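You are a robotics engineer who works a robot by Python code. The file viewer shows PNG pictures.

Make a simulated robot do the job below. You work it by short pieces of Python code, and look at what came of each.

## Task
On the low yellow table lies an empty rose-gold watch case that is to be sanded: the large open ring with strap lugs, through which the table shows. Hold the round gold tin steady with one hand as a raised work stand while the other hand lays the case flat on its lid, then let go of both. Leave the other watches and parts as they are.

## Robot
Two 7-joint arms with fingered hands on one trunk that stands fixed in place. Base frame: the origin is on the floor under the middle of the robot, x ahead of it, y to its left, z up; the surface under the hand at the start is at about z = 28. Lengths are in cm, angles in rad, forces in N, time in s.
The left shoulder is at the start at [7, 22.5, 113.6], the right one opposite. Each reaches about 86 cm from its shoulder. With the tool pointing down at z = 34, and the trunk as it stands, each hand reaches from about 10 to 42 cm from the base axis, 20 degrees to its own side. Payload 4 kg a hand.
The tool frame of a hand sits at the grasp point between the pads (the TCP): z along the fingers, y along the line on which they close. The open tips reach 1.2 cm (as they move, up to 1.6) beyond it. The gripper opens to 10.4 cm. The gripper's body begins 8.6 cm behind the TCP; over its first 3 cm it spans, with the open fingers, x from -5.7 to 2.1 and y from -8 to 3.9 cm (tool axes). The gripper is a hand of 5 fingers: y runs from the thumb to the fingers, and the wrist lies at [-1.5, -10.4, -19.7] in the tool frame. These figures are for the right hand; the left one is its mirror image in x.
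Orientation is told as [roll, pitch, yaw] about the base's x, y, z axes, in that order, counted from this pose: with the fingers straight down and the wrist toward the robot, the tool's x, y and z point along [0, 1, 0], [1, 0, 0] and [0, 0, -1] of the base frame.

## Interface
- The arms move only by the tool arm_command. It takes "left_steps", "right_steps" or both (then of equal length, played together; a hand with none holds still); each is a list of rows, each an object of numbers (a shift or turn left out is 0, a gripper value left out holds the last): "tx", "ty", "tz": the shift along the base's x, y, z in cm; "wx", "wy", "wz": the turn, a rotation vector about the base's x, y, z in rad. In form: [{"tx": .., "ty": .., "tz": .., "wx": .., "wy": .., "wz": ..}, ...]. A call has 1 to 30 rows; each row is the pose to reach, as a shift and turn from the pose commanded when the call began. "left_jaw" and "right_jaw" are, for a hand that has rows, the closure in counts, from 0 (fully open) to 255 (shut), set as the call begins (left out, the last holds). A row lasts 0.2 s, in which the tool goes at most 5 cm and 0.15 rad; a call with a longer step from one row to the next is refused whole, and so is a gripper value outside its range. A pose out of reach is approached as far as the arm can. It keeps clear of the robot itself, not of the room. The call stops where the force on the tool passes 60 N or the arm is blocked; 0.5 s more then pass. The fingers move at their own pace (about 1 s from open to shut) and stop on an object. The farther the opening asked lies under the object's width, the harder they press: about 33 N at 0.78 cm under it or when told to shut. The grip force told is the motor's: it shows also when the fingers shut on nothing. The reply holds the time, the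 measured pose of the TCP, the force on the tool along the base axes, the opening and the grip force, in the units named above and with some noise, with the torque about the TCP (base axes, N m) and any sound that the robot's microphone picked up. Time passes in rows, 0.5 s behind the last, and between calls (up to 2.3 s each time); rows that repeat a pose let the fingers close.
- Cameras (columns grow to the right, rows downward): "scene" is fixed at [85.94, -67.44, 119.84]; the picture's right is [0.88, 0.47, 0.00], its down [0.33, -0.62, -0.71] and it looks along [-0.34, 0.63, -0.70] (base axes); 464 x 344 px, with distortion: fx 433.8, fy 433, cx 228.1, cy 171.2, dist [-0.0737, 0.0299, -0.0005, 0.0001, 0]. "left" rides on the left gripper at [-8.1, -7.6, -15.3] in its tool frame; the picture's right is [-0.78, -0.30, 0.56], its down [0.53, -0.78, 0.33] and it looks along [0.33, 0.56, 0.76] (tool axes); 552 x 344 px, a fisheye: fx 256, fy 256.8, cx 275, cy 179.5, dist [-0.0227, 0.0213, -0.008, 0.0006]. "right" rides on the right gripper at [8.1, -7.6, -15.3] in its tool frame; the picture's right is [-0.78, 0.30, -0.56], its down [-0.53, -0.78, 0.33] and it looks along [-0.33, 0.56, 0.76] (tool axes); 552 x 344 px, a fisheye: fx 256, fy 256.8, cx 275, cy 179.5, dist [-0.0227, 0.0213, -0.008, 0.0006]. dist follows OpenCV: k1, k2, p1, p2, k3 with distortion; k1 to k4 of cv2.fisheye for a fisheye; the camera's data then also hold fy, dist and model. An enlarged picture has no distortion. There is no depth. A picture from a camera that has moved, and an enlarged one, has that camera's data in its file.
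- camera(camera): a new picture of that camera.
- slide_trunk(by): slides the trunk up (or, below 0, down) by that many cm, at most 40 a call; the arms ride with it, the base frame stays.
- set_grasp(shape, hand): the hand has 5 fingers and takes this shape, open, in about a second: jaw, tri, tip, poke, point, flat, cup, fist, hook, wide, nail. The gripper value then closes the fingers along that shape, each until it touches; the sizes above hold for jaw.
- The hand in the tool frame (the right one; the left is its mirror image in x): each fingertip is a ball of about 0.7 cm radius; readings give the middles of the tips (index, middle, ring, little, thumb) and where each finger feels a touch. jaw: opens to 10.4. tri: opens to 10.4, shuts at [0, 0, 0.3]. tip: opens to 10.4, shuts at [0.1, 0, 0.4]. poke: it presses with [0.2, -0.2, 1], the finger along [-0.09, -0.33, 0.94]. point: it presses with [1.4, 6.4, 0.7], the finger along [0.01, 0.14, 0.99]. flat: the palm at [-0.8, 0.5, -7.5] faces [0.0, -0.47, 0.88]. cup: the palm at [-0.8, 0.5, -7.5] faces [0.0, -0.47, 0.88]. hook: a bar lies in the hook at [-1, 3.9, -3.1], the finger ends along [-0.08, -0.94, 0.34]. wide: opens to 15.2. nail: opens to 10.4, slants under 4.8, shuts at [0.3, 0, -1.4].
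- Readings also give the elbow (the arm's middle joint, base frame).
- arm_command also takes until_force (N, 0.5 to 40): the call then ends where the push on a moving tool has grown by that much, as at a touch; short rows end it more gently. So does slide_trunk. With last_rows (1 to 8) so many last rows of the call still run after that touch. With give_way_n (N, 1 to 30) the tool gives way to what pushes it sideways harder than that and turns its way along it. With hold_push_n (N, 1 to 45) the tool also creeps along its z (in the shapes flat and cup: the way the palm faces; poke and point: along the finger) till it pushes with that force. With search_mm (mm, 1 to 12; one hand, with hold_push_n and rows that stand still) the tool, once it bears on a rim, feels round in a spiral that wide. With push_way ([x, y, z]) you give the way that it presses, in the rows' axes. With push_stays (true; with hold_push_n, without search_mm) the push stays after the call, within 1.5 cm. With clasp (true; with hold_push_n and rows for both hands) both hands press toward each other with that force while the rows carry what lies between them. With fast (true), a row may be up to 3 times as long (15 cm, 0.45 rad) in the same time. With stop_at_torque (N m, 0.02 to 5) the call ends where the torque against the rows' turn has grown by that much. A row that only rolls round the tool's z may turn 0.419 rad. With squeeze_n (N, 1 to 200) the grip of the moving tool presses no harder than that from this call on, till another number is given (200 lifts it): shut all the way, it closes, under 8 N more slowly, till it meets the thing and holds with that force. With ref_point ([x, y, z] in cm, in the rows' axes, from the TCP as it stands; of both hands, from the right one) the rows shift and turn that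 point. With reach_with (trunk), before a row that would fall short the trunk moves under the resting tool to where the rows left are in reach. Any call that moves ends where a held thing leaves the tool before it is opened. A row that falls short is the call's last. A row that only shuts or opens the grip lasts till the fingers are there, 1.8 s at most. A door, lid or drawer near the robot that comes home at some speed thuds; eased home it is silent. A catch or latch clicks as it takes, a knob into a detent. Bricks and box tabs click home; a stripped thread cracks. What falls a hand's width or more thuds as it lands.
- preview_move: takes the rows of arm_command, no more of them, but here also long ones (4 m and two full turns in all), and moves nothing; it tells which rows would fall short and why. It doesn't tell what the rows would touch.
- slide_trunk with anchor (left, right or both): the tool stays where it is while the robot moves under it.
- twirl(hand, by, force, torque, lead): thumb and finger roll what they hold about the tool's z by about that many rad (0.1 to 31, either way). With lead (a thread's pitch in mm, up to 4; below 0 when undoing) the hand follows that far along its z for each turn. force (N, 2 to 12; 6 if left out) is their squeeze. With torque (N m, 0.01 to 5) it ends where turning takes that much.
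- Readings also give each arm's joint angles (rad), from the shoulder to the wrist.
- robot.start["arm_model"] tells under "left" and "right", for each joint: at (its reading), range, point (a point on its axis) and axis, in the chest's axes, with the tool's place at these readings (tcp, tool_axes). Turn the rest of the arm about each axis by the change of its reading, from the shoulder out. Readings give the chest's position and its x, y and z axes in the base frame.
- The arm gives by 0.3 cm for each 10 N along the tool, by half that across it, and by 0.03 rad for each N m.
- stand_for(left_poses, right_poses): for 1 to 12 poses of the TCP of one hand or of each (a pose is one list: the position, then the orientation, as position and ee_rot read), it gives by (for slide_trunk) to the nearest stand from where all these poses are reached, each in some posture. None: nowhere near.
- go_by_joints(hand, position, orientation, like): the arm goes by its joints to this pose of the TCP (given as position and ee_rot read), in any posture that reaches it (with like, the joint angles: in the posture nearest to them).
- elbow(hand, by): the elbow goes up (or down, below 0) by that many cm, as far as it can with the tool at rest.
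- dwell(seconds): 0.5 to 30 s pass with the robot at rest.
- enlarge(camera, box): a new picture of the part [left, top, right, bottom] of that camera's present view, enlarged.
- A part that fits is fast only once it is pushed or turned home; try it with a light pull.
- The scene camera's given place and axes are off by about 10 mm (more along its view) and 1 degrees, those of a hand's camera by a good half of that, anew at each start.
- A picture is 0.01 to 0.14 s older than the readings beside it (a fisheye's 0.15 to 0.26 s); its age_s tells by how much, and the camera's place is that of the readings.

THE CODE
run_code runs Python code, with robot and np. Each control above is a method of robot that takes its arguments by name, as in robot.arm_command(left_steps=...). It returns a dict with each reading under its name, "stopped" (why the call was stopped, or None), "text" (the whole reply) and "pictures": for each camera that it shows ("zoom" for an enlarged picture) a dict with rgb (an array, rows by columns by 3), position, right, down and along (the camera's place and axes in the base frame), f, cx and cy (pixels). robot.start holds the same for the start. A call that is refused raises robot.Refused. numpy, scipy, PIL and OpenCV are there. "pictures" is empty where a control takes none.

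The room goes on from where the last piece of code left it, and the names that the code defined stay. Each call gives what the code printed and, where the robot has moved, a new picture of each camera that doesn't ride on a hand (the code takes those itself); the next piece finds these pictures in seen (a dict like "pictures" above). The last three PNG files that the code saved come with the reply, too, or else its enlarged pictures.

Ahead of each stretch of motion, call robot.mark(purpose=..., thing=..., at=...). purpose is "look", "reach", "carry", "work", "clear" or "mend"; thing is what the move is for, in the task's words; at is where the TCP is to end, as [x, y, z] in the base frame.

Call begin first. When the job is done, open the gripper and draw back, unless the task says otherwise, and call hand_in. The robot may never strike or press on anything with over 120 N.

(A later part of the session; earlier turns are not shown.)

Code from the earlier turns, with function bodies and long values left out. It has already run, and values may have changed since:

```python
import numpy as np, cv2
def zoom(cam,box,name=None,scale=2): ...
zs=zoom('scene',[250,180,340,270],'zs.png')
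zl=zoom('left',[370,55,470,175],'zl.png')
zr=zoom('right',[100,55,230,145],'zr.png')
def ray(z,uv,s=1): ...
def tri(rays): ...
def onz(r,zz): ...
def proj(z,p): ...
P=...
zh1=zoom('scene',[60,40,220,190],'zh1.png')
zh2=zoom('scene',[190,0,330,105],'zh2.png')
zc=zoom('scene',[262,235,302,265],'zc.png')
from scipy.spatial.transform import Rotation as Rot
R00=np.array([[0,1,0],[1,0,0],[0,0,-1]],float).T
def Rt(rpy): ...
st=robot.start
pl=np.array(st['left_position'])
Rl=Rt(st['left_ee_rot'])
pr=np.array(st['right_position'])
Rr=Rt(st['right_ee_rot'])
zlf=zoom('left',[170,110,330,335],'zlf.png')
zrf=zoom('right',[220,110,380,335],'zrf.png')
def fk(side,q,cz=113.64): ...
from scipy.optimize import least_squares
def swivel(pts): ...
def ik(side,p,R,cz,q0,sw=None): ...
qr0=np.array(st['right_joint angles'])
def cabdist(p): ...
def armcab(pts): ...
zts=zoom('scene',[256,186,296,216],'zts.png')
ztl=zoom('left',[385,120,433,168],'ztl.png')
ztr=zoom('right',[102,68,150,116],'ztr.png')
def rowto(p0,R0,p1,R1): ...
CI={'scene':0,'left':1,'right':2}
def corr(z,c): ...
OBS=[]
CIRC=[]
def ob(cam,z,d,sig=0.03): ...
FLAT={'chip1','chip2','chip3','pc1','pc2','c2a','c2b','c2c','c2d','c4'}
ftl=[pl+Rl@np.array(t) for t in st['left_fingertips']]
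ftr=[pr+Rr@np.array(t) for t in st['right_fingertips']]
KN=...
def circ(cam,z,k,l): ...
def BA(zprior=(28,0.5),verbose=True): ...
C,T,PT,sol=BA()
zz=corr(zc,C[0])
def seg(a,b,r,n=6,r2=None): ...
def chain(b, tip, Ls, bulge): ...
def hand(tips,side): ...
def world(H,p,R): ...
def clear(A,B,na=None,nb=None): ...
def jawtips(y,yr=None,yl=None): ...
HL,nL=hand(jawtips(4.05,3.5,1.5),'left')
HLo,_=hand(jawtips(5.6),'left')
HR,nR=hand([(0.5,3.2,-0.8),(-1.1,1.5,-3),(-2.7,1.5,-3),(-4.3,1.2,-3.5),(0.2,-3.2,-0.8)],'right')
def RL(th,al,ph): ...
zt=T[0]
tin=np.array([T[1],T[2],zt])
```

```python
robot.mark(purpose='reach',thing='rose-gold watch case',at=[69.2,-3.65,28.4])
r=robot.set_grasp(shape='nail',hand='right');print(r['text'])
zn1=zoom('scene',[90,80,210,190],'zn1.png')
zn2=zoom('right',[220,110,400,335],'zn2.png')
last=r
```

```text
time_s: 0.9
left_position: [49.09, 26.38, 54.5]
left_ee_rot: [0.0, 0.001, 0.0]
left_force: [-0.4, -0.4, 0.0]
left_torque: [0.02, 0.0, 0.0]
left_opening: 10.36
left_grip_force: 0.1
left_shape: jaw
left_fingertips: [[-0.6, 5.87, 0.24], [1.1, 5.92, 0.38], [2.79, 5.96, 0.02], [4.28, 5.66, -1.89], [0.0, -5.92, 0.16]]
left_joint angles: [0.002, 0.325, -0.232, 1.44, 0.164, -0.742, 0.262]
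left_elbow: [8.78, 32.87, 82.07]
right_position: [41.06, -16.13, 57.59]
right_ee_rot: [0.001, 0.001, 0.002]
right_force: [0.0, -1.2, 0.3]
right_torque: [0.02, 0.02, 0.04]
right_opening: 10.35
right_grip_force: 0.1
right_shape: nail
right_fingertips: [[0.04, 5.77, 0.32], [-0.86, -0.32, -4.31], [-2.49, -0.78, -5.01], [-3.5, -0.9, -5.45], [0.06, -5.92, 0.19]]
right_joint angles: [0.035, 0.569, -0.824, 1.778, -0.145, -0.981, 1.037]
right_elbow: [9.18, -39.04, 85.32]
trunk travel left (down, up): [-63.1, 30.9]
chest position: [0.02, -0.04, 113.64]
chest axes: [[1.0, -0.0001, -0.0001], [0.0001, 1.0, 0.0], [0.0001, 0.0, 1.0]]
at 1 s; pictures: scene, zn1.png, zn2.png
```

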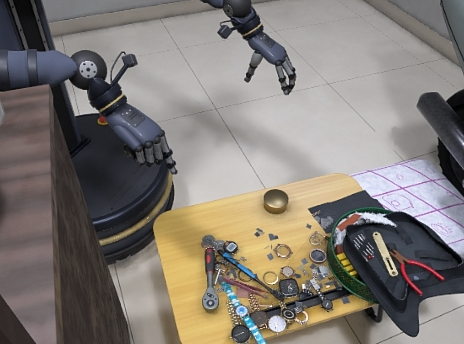

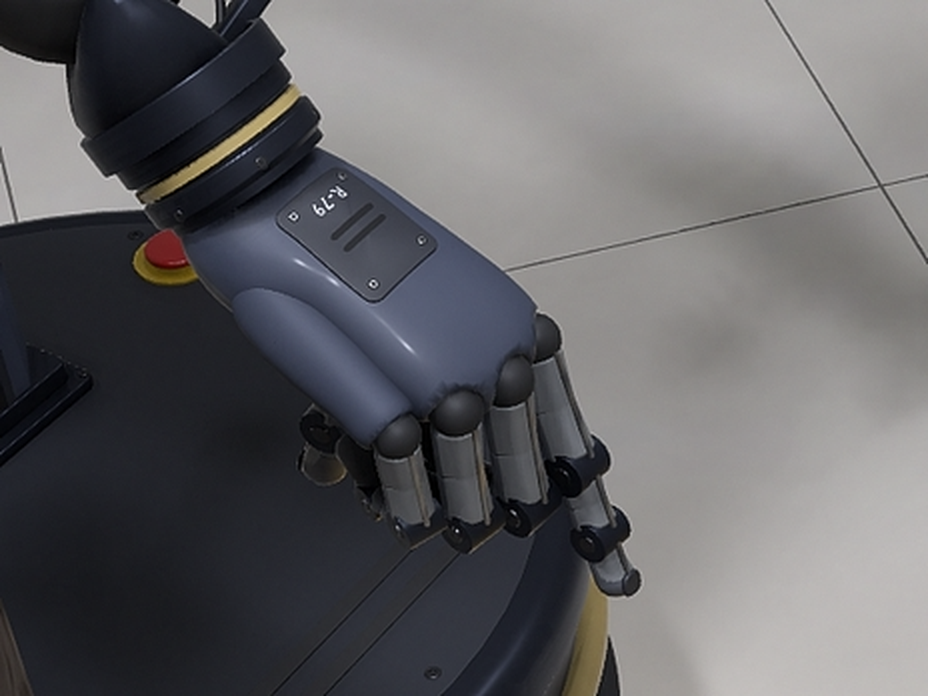

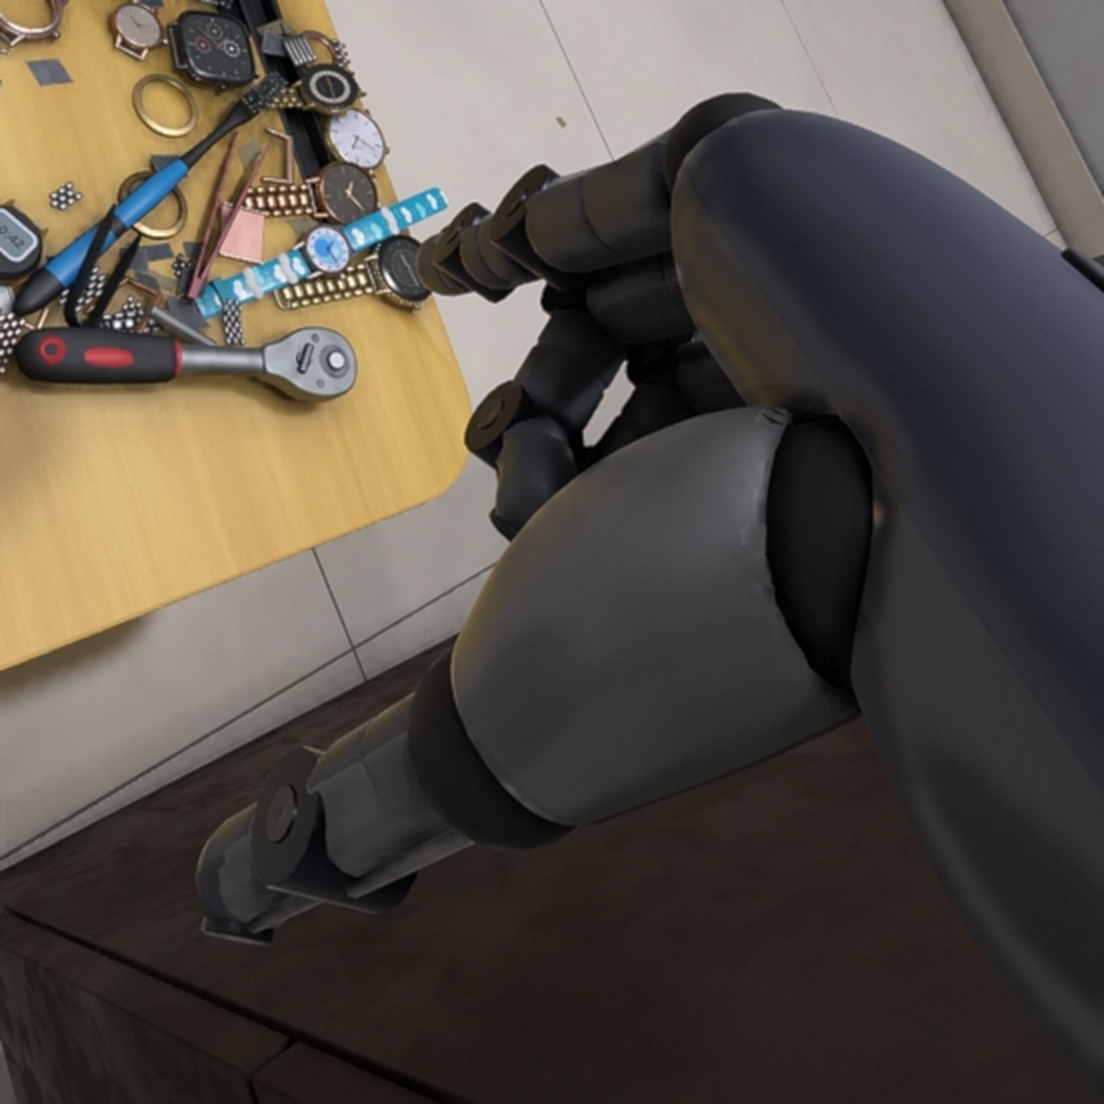

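```python
def hand2(side,index=None,thumb=None,others=None):
    S={}
    mc=[(1.5,2.9,-7.9),(-0.6,3.2,-7.7),(-2.7,2.9,-7.9),(-4.8,2.2,-8.4)]
    cur=[None,[(-0.8,3.0,-3.2),(-0.85,0.6,-2.6),(-0.86,-0.32,-4.31)],[(-2.6,2.5,-3.4),(-2.55,0,-3.3),(-2.49,-0.78,-5.0)],[(-4.4,2.2,-3.9),(-3.9,-0.2,-3.7),(-3.5,-0.9,-5.45)]]
    for i,nm in enumerate(('index','middle','ring','little')):
        t=index if i==0 else others[i-1]
        c=[mc[i]]+cur[i] if t is None else chain(mc[i],t,[4.5,2.5,1.8],1)
        S[nm]=seg(c[0],c[1],1.05,5,1.0)+seg(c[1],c[2],1.0,4,0.9)[1:]+seg(c[2],c[3],0.85,3,0.7)[1:]
    c=chain((1.2,-3.1,-8.8),thumb,[4.2,3.0,2.2],-1)
    S['thumb']=seg(c[0],c[1],1.45,5,1.2)+seg(c[1],c[2],1.05,4,0.95)[1:]+seg(c[2],c[3],0.9,4,0.7)[1:]
    S['palm']=sum([seg(m,(x,-4.2,-11.8),1.15,7,1.5)[1:] for m,x in zip(mc,(0.9,-0.7,-2.3,-4.0))],[])
    S['wrist']=seg((-1.5,-5.6,-13.3),(-1.5,-10.4,-19.7),3.4,4,4.0)
    cam=np.array([8.1,-7.6,-15.3])-1.3*np.array([-.33,.56,.76])
    S['cam']=[np.r_[cam,2.1]]+seg(cam,(1,-7.5,-16),0.8,4)[1:]
    nm=sum([[k]*len(v) for k,v in S.items()],[]);A=np.array(sum(S.values(),[]))
    if side=='left': A[:,0]*=-1
    return A,nm
def jawH(y):
    t=jawtips(y);return hand2('left',t[0],t[4],t[1:4])
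HL,nL=jawH(3.95)
HR,nR=hand2('right',(0.2,3.0,-0.2),(0.1,-3.0,-0.2),[None]*3)
tipsL=np.array(jawtips(3.95))*[-1,1,1]
import itertools
res=[]
for th,al,off in itertools.product((35,45,55,62,70),(0,-6,-12),(0,0.8,1.4)):
    R=RL(*np.radians([th,al,0]));W=world(HL,np.zeros(3),R)
    h=0.2-(W[:,2]-W[:,3]).min();tp=tipsL@R.T+[0,0,h]
    if tp[4,2]>2.85 or tp[1,2]>2.85: continue
    p=np.array([0,off-(tp[1,1]+tp[4,1])/2,h]);W=world(HL,p,R)
    for lam in (0,15):
        cl=[(clear(W,world(HR,np.array([0,-0.4,3.2+0.5]),(Rot.from_euler('z',np.radians(ps))*Rot.from_euler('x',np.radians(lam))).as_matrix()@R00),nL,nR),ps) for ps in range(-180,180,10)]
        cl.sort(key=lambda c:-c[0][0])
        print(th,al,off,'lam',lam,tp[:,2],[(float(c[0][0]),c[0][1],c[0][2],c[1]) for c in cl[:3]])
```

```text
35 0 0 lam 0 [2.6  1.55 0.9  1.38 2.34] [(-1.21, 'palm', 'middle', 80), (-1.33, 'palm', 'index', 70), (-1.44, 'palm', 'thumb', -60)]
35 0 0 lam 15 [2.6  1.55 0.9  1.38 2.34] [(-1.35, 'index', 'index', 60), (-1.47, 'palm', 'index', 70), (-1.52, 'index', 'index', 30)]
35 0 0.8 lam 0 [2.6  1.55 0.9  1.38 2.34] [(-0.65, 'palm', 'index', 70), (-0.65, 'index', 'ring', 80), (-0.89, 'palm', 'index', 60)]
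35 0 0.8 lam 15 [2.6  1.55 0.9  1.38 2.34] [(-0.86, 'palm', 'index', 70), (-1.05, 'index', 'index', 60), (-1.14, 'index', 'ring', 80)]
35 0 1.4 lam 0 [2.6  1.55 0.9  1.38 2.34] [(-0.15, 'palm', 'index', 70), (-0.16, 'index', 'ring', 80), (-0.47, 'palm', 'index', 60)]
35 0 1.4 lam 15 [2.6  1.55 0.9  1.38 2.34] [(-0.37, 'index', 'index', 70), (-0.62, 'index', 'ring', 80), (-0.8, 'index', 'index', 60)]
35 -6 0 lam 0 [2.6  1.54 0.9  1.38 1.51] [(-1.33, 'index', 'thumb', -140), (-1.33, 'index', 'thumb', -130), (-1.33, 'palm', 'ring', 150)]
35 -6 0 lam 15 [2.6  1.54 0.9  1.38 1.51] [(-0.4, 'index', 'index', -10), (-0.81, 'thumb', 'thumb', -20), (-1.09, 'index', 'index', 0)]
35 -6 0.8 lam 0 [2.6  1.54 0.9  1.38 1.51] [(-0.74, 'index', 'index', 0), (-0.94, 'index', 'ring', 80), (-1.07, 'palm', 'thumb', -60)]
35 -6 0.8 lam 15 [2.6  1.54 0.9  1.38 1.51] [(-0.08, 'cam', 'cam', -10), (-0.24, 'thumb', 'thumb', -20), (-1.12, 'cam', 'wrist', -80)]
35 -6 1.4 lam 0 [2.6  1.54 0.9  1.38 1.51] [(-0.42, 'cam', 'cam', 0), (-0.47, 'index', 'ring', 80), (-0.53, 'palm', 'thumb', -60)]
35 -6 1.4 lam 15 [2.6  1.54 0.9  1.38 1.51] [(0.28, 'thumb', 'thumb', -20), (-0.35, 'cam', 'cam', -10), (-0.83, 'palm', 'thumb', -90)]
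35 -12 0 lam 0 [2.8  1.77 1.13 1.6  0.9 ] [(-0.83, 'index', 'index', -10), (-1.06, 'palm', 'thumb', -40), (-1.07, 'thumb', 'thumb', -30)]
35 -12 0 lam 15 [2.8  1.77 1.13 1.6  0.9 ] [(-0.47, 'thumb', 'thumb', -20), (-0.6, 'index', 'index', -10), (-1.15, 'index', 'index', 30)]
35 -12 0.8 lam 0 [2.8  1.77 1.13 1.6  0.9 ] [(-0.4, 'cam', 'wrist', -10), (-0.51, 'thumb', 'thumb', -40), (-0.78, 'palm', 'little', -170)]
35 -12 0.8 lam 15 [2.8  1.77 1.13 1.6  0.9 ] [(0.13, 'thumb', 'thumb', -20), (0.07, 'index', 'index', -10), (-0.49, 'index', 'index', 0)]
35 -12 1.4 lam 0 [2.8  1.77 1.13 1.6  0.9 ] [(-0.03, 'cam', 'wrist', -10), (-0.24, 'palm', 'little', -170), (-0.34, 'palm', 'thumb', -50)]
35 -12 1.4 lam 15 [2.8  1.77 1.13 1.6  0.9 ] [(0.65, 'thumb', 'thumb', -20), (0.5, 'index', 'index', -10), (0.02, 'index', 'index', 0)]
45 0 0 lam 0 [3.09 1.82 0.9  1.01 2.74] [(-0.33, 'index', 'ring', 70), (-0.51, 'index', 'little', 80), (-0.6, 'palm', 'index', 60)]
45 0 0 lam 15 [3.09 1.82 0.9  1.01 2.74] [(-0.82, 'palm', 'thumb', -100), (-0.91, 'index', 'ring', 70), (-0.96, 'index', 'index', 60)]
45 0 0.8 lam 0 [3.09 1.82 0.9  1.01 2.74] [(0.24, 'index', 'ring', 70), (0.05, 'index', 'index', 60), (0.03, 'index', 'little', 80)]
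45 0 0.8 lam 15 [3.09 1.82 0.9  1.01 2.74] [(-0.39, 'index', 'ring', 70), (-0.44, 'thumb', 'little', -110), (-0.64, 'index', 'index', 10)]
45 0 1.4 lam 0 [3.09 1.82 0.9  1.01 2.74] [(0.61, 'index', 'ring', 70), (0.48, 'index', 'ring', 80), (0.23, 'thumb', 'little', 170)]
45 0 1.4 lam 15 [3.09 1.82 0.9  1.01 2.74] [(0.05, 'index', 'index', 70), (0.01, 'thumb', 'little', -110), (-0.23, 'index', 'index', 10)]
45 -6 0 lam 0 [3.08 1.81 0.9  1.01 1.9 ] [(-0.46, 'index', 'thumb', -180), (-0.59, 'index', 'index', -10), (-0.76, 'palm', 'index', 70)]
45 -6 0 lam 15 [3.08 1.81 0.9  1.01 1.9 ] [(-0.36, 'thumb', 'thumb', -20), (-0.5, 'cam', 'cam', -10), (-0.65, 'thumb', 'thumb', -30)]
45 -6 0.8 lam 0 [3.08 1.81 0.9  1.01 1.9 ] [(0.01, 'index', 'index', -10), (-0.08, 'index', 'thumb', -180), (-0.16, 'palm', 'thumb', -70)]
45 -6 0.8 lam 15 [3.08 1.81 0.9  1.01 1.9 ] [(0.21, 'thumb', 'thumb', -20), (-0.13, 'thumb', 'thumb', -30), (-0.26, 'index', 'index', 0)]
45 -6 1.4 lam 0 [3.08 1.81 0.9  1.01 1.9 ] [(0.27, 'palm', 'little', 170), (0.26, 'cam', 'cam', -10), (0.25, 'cam', 'wrist', -70)]
45 -6 1.4 lam 15 [3.08 1.81 0.9  1.01 1.9 ] [(0.32, 'cam', 'cam', -20), (0.26, 'thumb', 'thumb', -30), (0.11, 'index', 'index', 0)]
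45 -12 0 lam 0 [3.04 1.8  0.9  1.   1.06] [(-0.14, 'index', 'index', -20), (-0.18, 'cam', 'wrist', -40), (-0.2, 'thumb', 'thumb', -30)]
45 -12 0 lam 15 [3.04 1.8  0.9  1.   1.06] [(-0.0, 'index', 'index', -20), (-0.14, 'thumb', 'thumb', -30), (-0.33, 'cam', 'wrist', -40)]
45 -12 0.8 lam 0 [3.04 1.8  0.9  1.   1.06] [(0.42, 'cam', 'wrist', -50), (0.36, 'index', 'index', -20), (0.25, 'thumb', 'thumb', -30)]
45 -12 0.8 lam 15 [3.04 1.8  0.9  1.   1.06] [(0.43, 'index', 'index', -20), (0.42, 'thumb', 'thumb', -30), (0.25, 'thumb', 'thumb', -40)]
45 -12 1.4 lam 0 [3.04 1.8  0.9  1.   1.06] [(0.82, 'index', 'index', -20), (0.61, 'cam', 'wrist', -30), (0.54, 'palm', 'thumb', -60)]
45 -12 1.4 lam 15 [3.04 1.8  0.9  1.   1.06] [(0.89, 'index', 'index', -20), (0.87, 'thumb', 'thumb', -30), (0.64, 'thumb', 'thumb', -40)]
55 -6 0 lam 0 [3.77 2.33 1.17 0.9  2.51] [(0.27, 'palm', 'thumb', -70), (-0.15, 'palm', 'thumb', -80), (-0.21, 'index', 'ring', 70)]
55 -6 0 lam 15 [3.77 2.33 1.17 0.9  2.51] [(-0.16, 'thumb', 'thumb', -50), (-0.18, 'index', 'index', -20), (-0.3, 'palm', 'thumb', -100)]
55 -6 0.8 lam 0 [3.77 2.33 1.17 0.9  2.51] [(0.62, 'cam', 'wrist', -70), (0.53, 'palm', 'thumb', -80), (0.26, 'index', 'ring', 70)]
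55 -6 0.8 lam 15 [3.77 2.33 1.17 0.9  2.51] [(0.24, 'thumb', 'thumb', -20), (0.13, 'thumb', 'thumb', -50), (0.03, 'index', 'thumb', -110)]
55 -6 1.4 lam 0 [3.77 2.33 1.17 0.9  2.51] [(1.08, 'palm', 'thumb', -80), (0.81, 'cam', 'wrist', -70), (0.61, 'index', 'thumb', -90)]
55 -6 1.4 lam 15 [3.77 2.33 1.17 0.9  2.51] [(0.46, 'thumb', 'thumb', -20), (0.44, 'index', 'thumb', -110), (0.42, 'thumb', 'thumb', -30)]
55 -12 0 lam 0 [3.72 2.3  1.16 0.9  1.65] [(0.44, 'thumb', 'thumb', -50), (0.43, 'palm', 'thumb', -60), (0.19, 'thumb', 'thumb', -40)]
55 -12 0 lam 15 [3.72 2.3  1.16 0.9  1.65] [(0.27, 'thumb', 'thumb', -50), (0.2, 'index', 'index', -30), (0.12, 'thumb', 'thumb', -40)]
55 -12 0.8 lam 0 [3.72 2.3  1.16 0.9  1.65] [(1.2, 'palm', 'thumb', -60), (0.81, 'thumb', 'thumb', -50), (0.63, 'palm', 'thumb', -70)]
55 -12 0.8 lam 15 [3.72 2.3  1.16 0.9  1.65] [(0.72, 'thumb', 'thumb', -30), (0.65, 'thumb', 'thumb', -50), (0.57, 'thumb', 'thumb', -40)]
55 -12 1.4 lam 0 [3.72 2.3  1.16 0.9  1.65] [(1.47, 'thumb', 'thumb', -60), (1.18, 'palm', 'thumb', -70), (1.09, 'thumb', 'thumb', -50)]
55 -12 1.4 lam 15 [3.72 2.3  1.16 0.9  1.65] [(1.01, 'thumb', 'thumb', -30), (0.93, 'cam', 'wrist', -60), (0.93, 'thumb', 'thumb', -50)]
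62 -12 0 lam 0 [4.22 2.7  1.42 0.9  2.1 ] [(0.99, 'thumb', 'thumb', -60), (0.67, 'palm', 'thumb', -70), (0.6, 'thumb', 'thumb', -50)]
62 -12 0 lam 15 [4.22 2.7  1.42 0.9  2.1 ] [(0.82, 'cam', 'wrist', -70), (0.71, 'thumb', 'thumb', -60), (0.59, 'cam', 'wrist', -80)]
62 -12 0.8 lam 0 [4.22 2.7  1.42 0.9  2.1 ] [(1.39, 'palm', 'thumb', -70), (1.33, 'thumb', 'thumb', -60), (0.95, 'index', 'thumb', -80)]
62 -12 0.8 lam 15 [4.22 2.7  1.42 0.9  2.1 ] [(1.39, 'cam', 'wrist', -70), (1.23, 'palm', 'thumb', -90), (1.05, 'thumb', 'thumb', -60)]
62 -12 1.4 lam 0 [4.22 2.7  1.42 0.9  2.1 ] [(1.95, 'palm', 'thumb', -70), (1.53, 'thumb', 'thumb', -60), (1.34, 'index', 'thumb', -80)]
62 -12 1.4 lam 15 [4.22 2.7  1.42 0.9  2.1 ] [(1.7, 'thumb', 'thumb', -70), (1.64, 'cam', 'wrist', -90), (1.38, 'cam', 'wrist', -80)]
at 1 s; pictures: none, as the robot has not moved
```

```python
def RR(ps,lam=0): return (Rot.from_euler('z',np.radians(ps))*Rot.from_euler('x',np.radians(lam))).as_matrix()@R00
def leftpose(th,al,ph,off,m=0.2):
    R=RL(*np.radians([th,al,0]));W=world(HL,np.zeros(3),R)
    h=m-(W[:,2]-W[:,3]).min();tp=tipsL@R.T
    p=np.array([-(tp[1,0]+tp[4,0])/2,off-(tp[1,1]+tp[4,1])/2,h]);Z=Rot.from_euler('z',np.radians(ph)).as_matrix()
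    return tin+Z@p,Z@R
up=np.array([0,0,40.])
for th,al,ph,off,ps in [(62,-12,60,1,0),(62,-12,45,1,-15),(55,-12,30,1,-20),(45,0,-25,1.2,47),(45,0,-45,1.2,25),(45,-12,20,1.2,0),(45,0,0,0,0)]:
    p,R=leftpose(th,al,ph,off)
    pR=tin+[0,0,3.7]
    r=robot.preview_move(left_steps=[rowto(pl,Rl,p+up+[0,0,5],R),rowto(pl,Rl,p+up,R),rowto(pl,Rl,p+up,R)],
       right_steps=[rowto(pr,Rr,[69,-3.6,76],RR(47)),rowto(pr,Rr,pR+up+[3,-6,6],RR(ps)),rowto(pr,Rr,pR+up,RR(ps))])
    print((th,al,ph,off,ps),[l for l in r['text'].split('\n') if 'fingertips' not in l])
```

```text
(62, -12, 60, 1, 0) ['every row is in reach']
(62, -12, 45, 1, -15) ['every row is in reach']
(55, -12, 30, 1, -20) ['every row is in reach']
(45, 0, -25, 1.2, 47) ['every row is in reach']
(45, 0, -45, 1.2, 25) ['left hand would fall short: row 2, 3 (row 2: the arm is stretched; short by 3.1 cm and 0.0 rad; the last pose is in reach with the trunk moved by -5.0 cm; with reach_with the robot looks for a place from which the rows are in reach)']
(45, -12, 20, 1.2, 0) ['every row is in reach']
(45, 0, 0, 0, 0) ['every row is in reach']
at 1 s; pictures: scene
```

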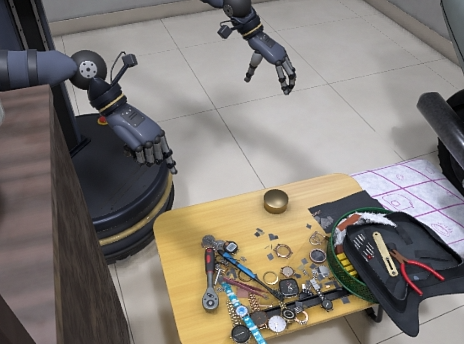

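```python
HLopen,_=jawH(5.9);HRopen,_=hand2('right',(0.04,5.8,0.3),(0.06,-5.9,0.2),[None]*3)
WL=world(HLopen,pl,Rl)
for ps,dx,dz in ((60,0,10),(0,0,10),(90,8,8)):
  for dy in (-22,-18,-14,-10,-6,-2):
    p=pl+[dx,dy,dz]
    r=robot.preview_move(right_steps=[rowto(pr,Rr,p,RR(ps))])
    print(ps,dy,clear(WL,world(HRopen,p,RR(ps)),nL,nR),[l[:200] for l in r['text'].split('\n') if 'fingertips' not in l])
```

```text
60 -22 (np.float64(10.19), 'cam', 'index') ['every row is in reach']
60 -18 (np.float64(7.47), 'cam', 'index') ['every row is in reach']
60 -14 (np.float64(5.59), 'cam', 'palm') ['every row is in reach']
60 -10 (np.float64(2.0), 'palm', 'index') ['every row is in reach']
60 -6 (np.float64(-0.23), 'palm', 'index') ['every row is in reach']
60 -2 (np.float64(-0.24), 'palm', 'index') ['every row is in reach']
0 -22 (np.float64(6.95), 'cam', 'cam') ['every row is in reach']
0 -18 (np.float64(5.84), 'cam', 'cam') ['every row is in reach']
0 -14 (np.float64(2.98), 'cam', 'thumb') ['every row is in reach']
0 -10 (np.float64(1.0), 'cam', 'thumb') ['every row is in reach']
0 -6 (np.float64(0.87), 'wrist', 'cam') ["right hand would fall short: row 1 (row 1: the arm would meet the robot's body; short by 2.3 cm and 0.0 rad; the last pose is in reach with the trunk moved by -5.0 cm; with reach_with the robot looks "]
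0 -2 (np.float64(-1.29), 'wrist', 'thumb') ["right hand would fall short: row 1 (row 1: the arm would meet the robot's body; short by 6.9 cm and 0.0 rad; no clear posture reaches the last pose from here; it does with the tool turned by [0.524, 0"]
90 -22 (np.float64(13.8), 'index', 'index') ['every row is in reach']
90 -18 (np.float64(10.04), 'index', 'index') ['every row is in reach']
90 -14 (np.float64(6.53), 'index', 'index') ['right hand would fall short: row 1 (row 1: the arm is stretched; short by 1.0 cm and 0.052 rad; the last pose is in reach with the trunk moved by -15.0 cm; with reach_with the robot looks for a place ']
90 -10 (np.float64(3.68), 'index', 'index') ['right hand would fall short: row 1 (row 1: the arm is stretched; short by 2.7 cm and 0.105 rad; the last pose is in reach with the trunk moved by -10.0 cm; with reach_with the robot looks for a place ']
90 -6 (np.float64(2.48), 'middle', 'index') ['right hand would fall short: row 1 (row 1: the arm is stretched; short by 4.9 cm and 0.192 rad; the last pose is in reach with the trunk moved by -15.0 cm; with reach_with the robot looks for a place ']
90 -2 (np.float64(1.36), 'little', 'index') ["right hand would fall short: row 1 (row 1: the arm would meet the robot's body; short by 7.6 cm and 0.262 rad; no clear posture reaches the last pose from here; with reach_with the robot looks for a p"]
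at 1 s; pictures: scene
```

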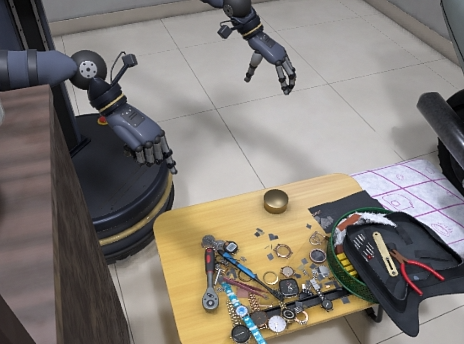

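```python
from scipy.spatial.transform import Slerp
def path(p0,R0,p1,R1,n,ctrl=None,rot=(0,1),ease=True):
    p0=np.array(p0,float);p1=np.array(p1,float);w=Rot.from_matrix(R1@R0.T).as_rotvec();out=[]
    for i in range(1,n+1):
        t=i/n;s=(0.5*t+0.5*(3*t*t-2*t**3)) if ease else t
        if ctrl is None: p=p0+(p1-p0)*s
        elif len(ctrl)==1: p=(1-s)**2*p0+2*s*(1-s)*np.array(ctrl[0])+s*s*p1
        else: p=(1-s)**3*p0+3*s*(1-s)**2*np.array(ctrl[0])+3*s*s*(1-s)*np.array(ctrl[1])+s**3*p1
        u=np.clip((s-rot[0])/(rot[1]-rot[0]),0,1)
        out.append((p,Rot.from_rotvec(w*u).as_matrix()@R0))
    return out
def rows(p0,R0,poses): return [rowto(p0,R0,p,R) for p,R in poses]
def maxstep(p0,R0,poses):
    a=[(p0,R0)]+poses
    return max(np.linalg.norm(a[i+1][0]-a[i][0]) for i in range(len(poses))),max(Rot.from_matrix(a[i+1][1]@a[i][1].T).magnitude() for i in range(len(poses)))
case=np.array([69.17,-3.65,zt])
hov=case+[0,0,40+7]
ps=path(pr,Rr,hov,RR(47.4),11,ctrl=[(50,-6,70)])
print(maxstep(pr,Rr,ps))
for sw in (None,-0.8,-1.2,0):
    q=qr0.copy();o=[]
    for p,R in ps:
        q,e=ik('right',p,R,113.64,q,sw);pts=fk('right',q)[2];o.append((round(armcab(pts),1),round(swivel(pts),2)))
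    print(sw,[(float(a),float(b)) for a,b in o],q,pts[3],'after slide',armcab(pts-[0,0,40]))
    if sw is None:
        for dz in (3,7):
            q,e=ik('right',hov-[0,0,dz],RR(47.4),113.64,q);pts=fk('right',q)[2];print('  down',dz,q,swivel(pts),armcab(pts-[0,0,40]))
```

```text
(np.float64(4.005647970251039), 0.09351423296706395)
None [(8.1, -0.79), (7.2, -0.8), (6.2, -0.81), (5.3, -0.83), (5.2, -0.85), (6.1, -0.87), (7.5, -0.88), (9.2, -0.89), (10.8, -0.88), (12.6, -0.86), (14.7, -0.83)] [ 0.99  0.14 -0.89  0.83  1.03 -0.94 -0.42] [ 35.25 -25.74  96.76] after slide 2.8915450967601695
  down 3 [ 0.97  0.11 -0.89  0.73  1.04 -0.88 -0.49] -0.8188925084721416 3.9112350607697217
  down 7 [ 0.97  0.04 -0.87  0.54  1.09 -0.79 -0.64] -0.780471624642325 6.0780656639703965
-0.8 [(7.9, -0.8), (7.1, -0.8), (6.3, -0.8), (5.5, -0.8), (5.1, -0.8), (5.4, -0.8), (6.5, -0.8), (8.0, -0.8), (10.0, -0.8), (12.1, -0.8), (14.5, -0.8)] [ 0.98  0.14 -0.86  0.83  1.   -0.96 -0.43] [ 35.12 -25.51  96.5 ] after slide 3.0742091491080656
-1.2 [(4.4, -1.2), (4.6, -1.2), (4.9, -1.2), (5.8, -1.2), (7.5, -1.2), (9.5, -1.2), (11.2, -1.2), (12.9, -1.2), (14.6, -1.2), (16.3, -1.2), (17.8, -1.2)] [ 1.12  0.21 -1.25  0.83  1.31 -0.81 -0.34] [ 36.69 -27.64 100.01] after slide 1.37132427183549
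0 [(11.2, -0.0), (11.5, -0.0), (11.8, -0.0), (11.9, -0.0), (11.9, -0.0), (11.9, 0.0), (11.7, 0.0), (11.8, -0.0), (12.2, 0.0), (13.2, -0.0), (15.0, 0.0)] [ 0.84 -0.13 -0.12  0.83  0.41 -1.17 -0.71] [ 32.66 -17.89  93.32] after slide 10.218670818968658
at 1 s; pictures: none, as the robot has not moved
```

```python
for sw in (-0.79,-0.6,-0.4,-0.25,-0.1,0,0.1):
    q,e=ik('right',pr,Rr,113.64,qr0,sw);pts=fk('right',q)[2];el=pts[3].copy();q1=q.copy();o=[]
    for p,R in ps:
        q,e=ik('right',p,R,113.64,q);pts=fk('right',q)[2];o.append(armcab(pts))
    print(sw,el,q1,'min',round(min(o),1),'end sw',round(swivel(pts),2),'after slide',round(armcab(pts-[0,0,40]),1))
```

```text
-0.79 [  9.51 -39.05  85.11] [ 0.04  0.57 -0.83  1.77 -0.14 -0.98  1.04] min 5.3 end sw -0.84 after slide 2.9
-0.6 [  6.49 -36.18  83.54] [-0.07  0.46 -0.65  1.77 -0.15 -0.95  0.86] min 5.3 end sw -0.69 after slide 3.8
-0.4 [  3.83 -32.53  82.29] [-0.16  0.34 -0.48  1.77 -0.16 -0.93  0.66] min 5.9 end sw -0.54 after slide 5.0
-0.25 [  2.24 -29.46  81.67] [-0.21  0.23 -0.37  1.77 -0.16 -0.91  0.51] min 6.7 end sw -0.43 after slide 6.0
-0.1 [  1.04 -26.17  81.33] [-0.24  0.13 -0.26  1.77 -0.16 -0.89  0.36] min 7.9 end sw -0.31 after slide 7.0
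0 [  0.47 -23.89  81.27] [-0.26  0.05 -0.2   1.77 -0.16 -0.88  0.26] min 8.8 end sw -0.24 after slide 7.8
0.1 [  0.09 -21.58  81.33] [-0.27 -0.02 -0.13  1.77 -0.15 -0.87  0.16] min 9.9 end sw -0.16 after slide 8.6
at 1 s; pictures: none, as the robot has not moved
```

```python
for pm,yw in (([63,-4,73],36),([60,-3,73],30),([58,-2,72],25),([65,-4,75],40)):
  for sw in (0.15,0):
    q1,e=ik('right',np.array(pm,float),RR(yw),113.64,np.array([.8,-.1,-.1,1,.4,-1.1,-.6]),sw)
    o=[armcab(fk('right',qr0+(q1-qr0)*t)[2]) for t in np.linspace(0,1,21)]
    tc=np.array([fk('right',qr0+(q1-qr0)*t)[0] for t in np.linspace(0,1,5)])
    q=q1
    for p,R in path(pm,RR(yw),hov,RR(47.4),5): q,e2=ik('right',p,R,113.64,q)
    pts=fk('right',q)[2]
    print(pm,sw,q1,round(e,2),'min',round(min(o),1),'then',round(swivel(pts),2),round(armcab(pts-[0,0,40]),1),tc[1:4].round(0).tolist())
```

```text
[63, -4, 73] 0.15 [ 0.54 -0.21 -0.07  1.27  0.16 -1.25 -0.51] 0.0 min 6.0 then 0.09 11.1 [[50.0, -16.0, 61.0], [57.0, -14.0, 65.0], [61.0, -10.0, 69.0]]
[63, -4, 73] 0 [ 0.55 -0.12 -0.19  1.27  0.25 -1.23 -0.41] 0.0 min 5.8 then -0.05 9.7 [[49.0, -16.0, 61.0], [56.0, -14.0, 64.0], [60.0, -10.0, 68.0]]
[60, -3, 73] 0.15 [ 0.43 -0.22 -0.14  1.43  0.07 -1.27 -0.35] 0.0 min 7.5 then 0.05 10.7 [[49.0, -14.0, 62.0], [54.0, -12.0, 65.0], [58.0, -8.0, 69.0]]
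[60, -3, 73] 0 [ 0.44 -0.12 -0.26  1.43  0.15 -1.26 -0.24] 0.0 min 7.2 then -0.08 9.4 [[48.0, -14.0, 61.0], [54.0, -12.0, 65.0], [58.0, -8.0, 69.0]]
[58, -2, 72] 0.15 [ 0.35 -0.22 -0.2   1.49 -0.01 -1.25 -0.21] 0.0 min 8.2 then 0.01 10.3 [[48.0, -13.0, 61.0], [53.0, -11.0, 65.0], [56.0, -7.0, 69.0]]
[58, -2, 72] 0 [ 0.38 -0.13 -0.31  1.49  0.06 -1.24 -0.1 ] 0.0 min 8.0 then -0.12 9.0 [[47.0, -14.0, 61.0], [52.0, -11.0, 64.0], [56.0, -7.0, 68.0]]
[65, -4, 75] 0.15 [ 0.63 -0.21 -0.04  1.18  0.21 -1.28 -0.59] 0.0 min 5.2 then 0.11 11.4 [[51.0, -17.0, 62.0], [58.0, -15.0, 66.0], [63.0, -11.0, 70.0]]
[65, -4, 75] 0 [ 0.64 -0.12 -0.17  1.18  0.3  -1.26 -0.5 ] 0.0 min 5.0 then -0.02 10.0 [[50.0, -16.0, 61.0], [57.0, -15.0, 65.0], [62.0, -11.0, 70.0]]
at 1 s; pictures: none, as the robot has not moved
```

```python
pm=[57,-1,71.5];yw=24
q1,e=ik('right',np.array(pm,float),RR(yw),113.64,np.array([.4,-.2,-.1,1.4,0,-1.2,-.2]),0.2)
print(q1,e,min(armcab(fk('right',qr0+(q1-qr0)*t)[2]) for t in np.linspace(0,1,21)))
robot.mark(purpose='reach',thing='rose-gold watch case',at=[69.2,-3.65,28.4])
r=robot.go_by_joints(hand='right',position=pm,orientation=[0,0,float(np.radians(yw))],like=[float(v) for v in q1]);print(r['text']);last=r
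print(swivel(fk('right',np.array(r['right_joint angles']))[2]))
zr2=zoom('right',[90,40,290,200],'zr2.png')
```

```text
[ 0.31 -0.26 -0.2   1.51 -0.06 -1.23 -0.2 ] 1.3197064081661948e-14 8.570779218069209
time_s: 2.5
left_position: [49.09, 26.39, 54.48]
left_ee_rot: [0.0, 0.001, 0.0]
left_force: [-0.2, -0.4, -0.2]
left_torque: [0.0, 0.0, -0.01]
left_opening: 10.36
left_grip_force: 0.0
left_shape: jaw
left_fingertips: [[-0.6, 5.87, 0.24], [1.1, 5.92, 0.38], [2.79, 5.96, 0.02], [4.28, 5.66, -1.89], [0.0, -5.92, 0.16]]
left_joint angles: [0.002, 0.325, -0.234, 1.436, 0.162, -0.74, 0.262]
left_elbow: [9.02, 32.42, 82.19]
right_position: [56.95, -0.89, 71.46]
right_ee_rot: [-0.002, 0.004, 0.416]
right_force: [0.7, 0.8, -0.2]
right_torque: [0.02, 0.02, 0.05]
right_opening: 10.41
right_grip_force: 0.1
right_shape: nail
right_fingertips: [[0.02, 5.75, 0.25], [-0.95, -0.29, -4.76], [-2.55, -0.73, -5.49], [-3.69, -0.8, -6.08], [0.01, -6.02, 0.17]]
right_joint angles: [0.602, 0.229, -0.867, 1.506, 0.328, -1.155, 0.447]
right_elbow: [26.34, -28.64, 87.57]
trunk travel left (down, up): [-63.1, 30.9]
chest position: [-0.1, 0.02, 113.64]
chest axes: [[1.0, 0.0, 0.0], [0.0, 1.0, -0.0001], [0.0, 0.0001, 1.0]]
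-0.6685343749964668
at 3 s; pictures: scene, zr2.png
```

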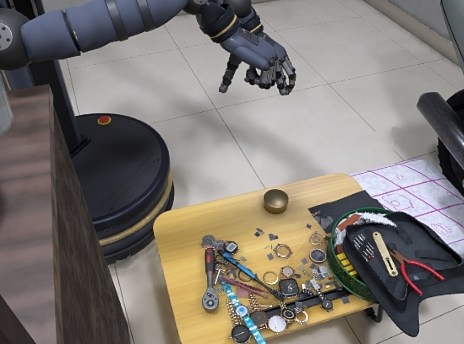

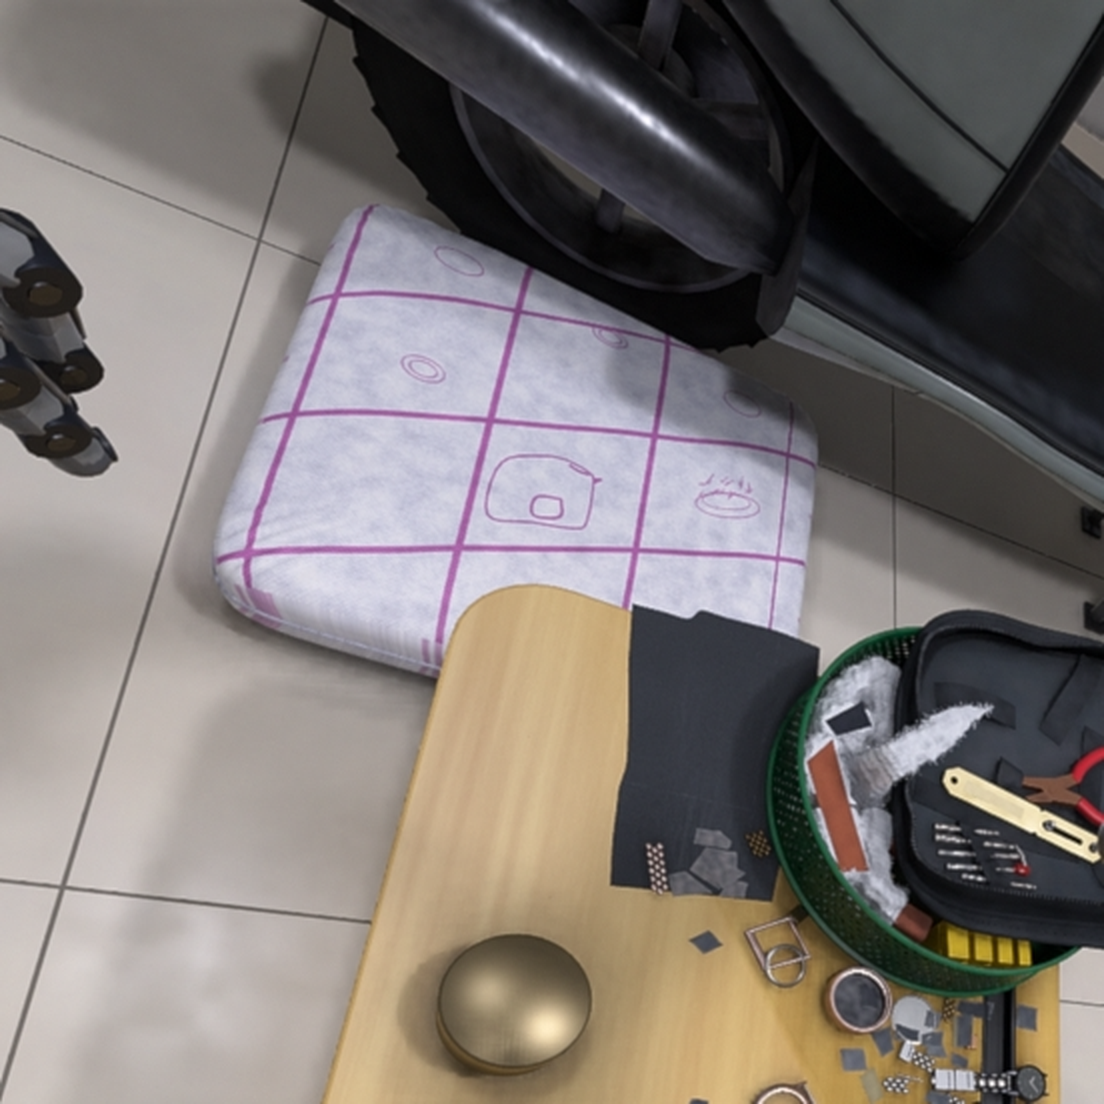

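```python
def state(r,side): return np.array(r[side+'_position']),Rt(r[side+'_ee_rot']),np.array(r[side+'_joint angles'])
pr1,Rr1,qr1=state(last,'right')
print(fk('right',qr1)[0],fk('right',qr1)[2][3],armcab(fk('right',qr1)[2]))
for sw in (-0.67,-0.5,-0.3,-0.15,0,0.15):
    q,e=ik('right',pr1,Rr1,113.64,qr1,sw);pts=fk('right',q)[2];print(sw,pts[3],q,round(armcab(pts),1))
zr3=zoom('right',[110,110,250,240],'zr3.png')
```

```text
[57.07 -1.04 71.55] [ 26.48 -28.54  87.61] 6.544026460501467
-0.67 [ 26.5  -28.48  87.61] [ 0.6   0.23 -0.87  1.51  0.33 -1.16  0.45] 6.6
-0.5 [ 24.64 -26.11  85.91] [ 0.52  0.15 -0.73  1.51  0.25 -1.19  0.33] 7.9
-0.3 [ 22.6  -22.89  84.49] [ 0.44  0.04 -0.57  1.51  0.16 -1.22  0.18] 10.4
-0.15 [ 21.22 -20.23  83.89] [ 0.39 -0.04 -0.46  1.51  0.09 -1.23  0.07] 12.7
0 [ 20.01 -17.43  83.68] [ 0.35 -0.13 -0.35  1.51  0.02 -1.24 -0.04] 15.0
0.15 [ 18.99 -14.56  83.89] [ 0.32 -0.23 -0.24  1.51 -0.05 -1.24 -0.15] 17.2
at 3 s; pictures: zr3.png
```

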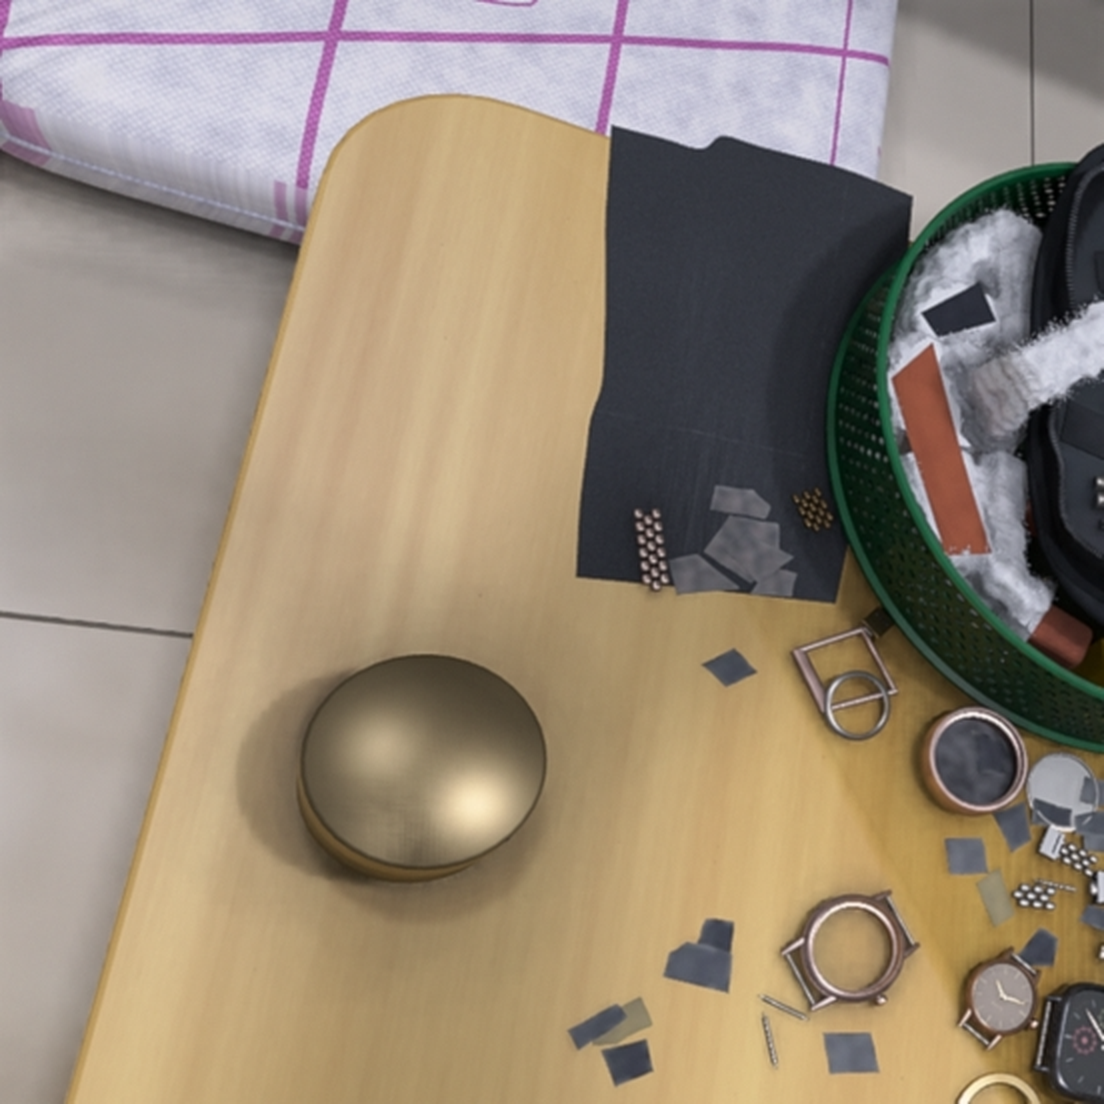

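```python
ob('right',zr3,dict(lugA=(784,951),lugB=(813,1008),lugC=(917,944),lugD=(889,893),c2a=(824,1033),c2b=(869,1033),c2c=(879,1073),c2d=(828,1072),pinA=(776,1066),pinB=(765,1013),pinC=(759,995),pinD=(808,1019),c4=(730,992),chip1=(729,667),chip2=(850,1053),chip3=(627,1062),pc1=(577,577),pc2=(836,602),crown=(881,1000)),0.04)
circ('right',zr3,'top',[(301,765),(428,655),(547,762),(420,869)])
circ('right',zr3,'bot',[(405,882)])
C,T,PT,sol=BA()
z=corr(zr3,C[2])
print('basket foot',[onz(ray(z,uv,2),T[0]) for uv in [(828,420),(860,560),(920,660),(1000,720),(1090,750)]])
print('edge',[onz(ray(z,uv,2),T[0]) for uv in [(100,980),(195,630),(300,250)]])
print('small watch',onz(ray(z,(1000,998),2),T[0]+.5),'round',onz(ray(z,(975,760),2),T[0]+.8))
robot.mark(purpose='reach',thing='rose-gold watch case',at=[69.2,-3.65,28.4])
r=robot.elbow(hand='right',by=-4);print(r['text']);last=r
print(swivel(fk('right',np.array(r['right_joint angles']))[2]))
```

```text
rms 0.8690708856658527 max 3.3694781827648512
[[ 1.16  0.34 -1.93 -0.03  0.13  0.2 ]
 [-0.11 -0.45 -0.34 -0.71  0.6  -0.44]
 [-0.15 -0.16  0.42 -0.6  -0.23 -0.74]]
table,tin xy,rtop,rbot,h [27.   61.23  9.98  3.49  3.3   3.24] sd [0.17 0.15 0.08 0.02 0.03 0.05]
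case [69.43 -3.72 27.27] axis deg -9.512641441027622 len 4.632366977407876 w 2.3190516126238676 crown [69.08 -5.87 27.33] sd [0.19 0.1  0.17]
basket foot [array([82.23, 13.89, 27.  ]), array([79.55,  8.31, 27.  ]), array([79.04,  3.57, 27.  ]), array([80.37, -0.38, 27.  ]), array([83.01, -3.78, 27.  ])]
edge [array([51.04,  9.95, 27.  ]), array([58.78, 17.87, 27.  ]), array([68.94, 28.2 , 27.  ])]
small watch [72.83 -8.89 27.5 ] round [77.92 -0.98 27.8 ]
time_s: 3.6
left_position: [49.08, 26.42, 54.49]
left_ee_rot: [0.0, 0.001, 0.0]
left_force: [0.6, -0.1, 0.0]
left_torque: [0.0, 0.01, 0.01]
left_opening: 10.36
left_grip_force: 0.2
left_shape: jaw
left_fingertips: [[-0.6, 5.87, 0.24], [1.1, 5.92, 0.38], [2.79, 5.96, 0.02], [4.28, 5.66, -1.89], [0.0, -5.92, 0.16]]
left_joint angles: [0.002, 0.326, -0.232, 1.44, 0.164, -0.744, 0.262]
left_elbow: [8.99, 32.49, 82.02]
right_position: [56.95, -0.87, 71.42]
right_ee_rot: [-0.001, 0.004, 0.415]
right_force: [-0.6, 0.9, -1.0]
right_torque: [0.01, 0.01, -0.03]
right_opening: 10.41
right_grip_force: 0.1
right_shape: nail
right_fingertips: [[0.02, 5.75, 0.25], [-0.95, -0.29, -4.76], [-2.55, -0.73, -5.49], [-3.69, -0.8, -6.08], [0.01, -6.02, 0.17]]
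right_joint angles: [0.407, -0.01, -0.494, 1.508, 0.124, -1.229, 0.105]
right_elbow: [21.91, -21.15, 83.87]
trunk travel left (down, up): [-63.1, 30.9]
chest position: [-0.05, 0.16, 113.64]
chest axes: [[1.0, 0.0, 0.0], [0.0, 1.0, -0.0005], [0.0, 0.0005, 1.0]]
-0.20277048835804273
at 4 s; pictures: scene
```

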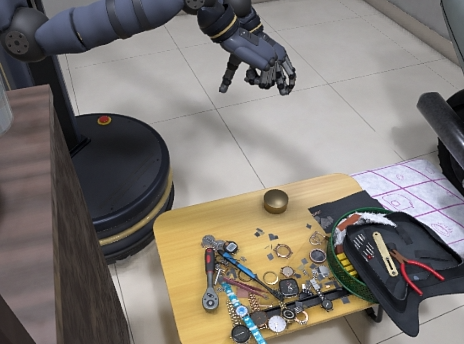

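```python
zr4=zoom('right',[110,110,250,240],'zr4.png')
for z in (zr3,zr4): print({a:(np.round(b,4).tolist() if isinstance(b,np.ndarray) else b) for a,b in z.items() if a!='rgb'})
g=lambda z:cv2.cvtColor(z['rgb'],cv2.COLOR_RGB2GRAY).astype(np.float32)
print(cv2.phaseCorrelate(g(zr3)[300:,200:],g(zr4)[300:,200:]))
pr1,Rr1,qr1=state(last,'right')
zs5=zoom('scene',[170,0,310,105],'zs5.png')
for t in last['right_fingertips']: print('R tip',proj(zs5,pr1+Rr1@np.array(t))*2+.5)
```

```text
{'position': [46.71, 3.44, 86.77], 'right': [0.5862, -0.589, 0.5564], 'down': [-0.4945, -0.804, -0.3302], 'along': [0.6418, -0.0816, -0.7625], 'f': 806.2, 'cx': 630.9, 'cy': 294.0, 'age_s': 0.222}
{'position': [46.72, 3.45, 86.75], 'right': [0.5857, -0.5907, 0.555], 'down': [-0.4955, -0.8028, -0.3315], 'along': [0.6414, -0.0809, -0.7629], 'f': 806.2, 'cx': 630.9, 'cy': 294.0, 'age_s': 0.196}
((2.627261101405935, 7.714182043200822), 0.7151875528610415)
R tip [771.53 613.21]
R tip [580.32 476.76]
R tip [564.55 483.54]
R tip [561.73 486.76]
R tip [385.29 592.81]
at 4 s; pictures: zr4.png, zs5.png
```

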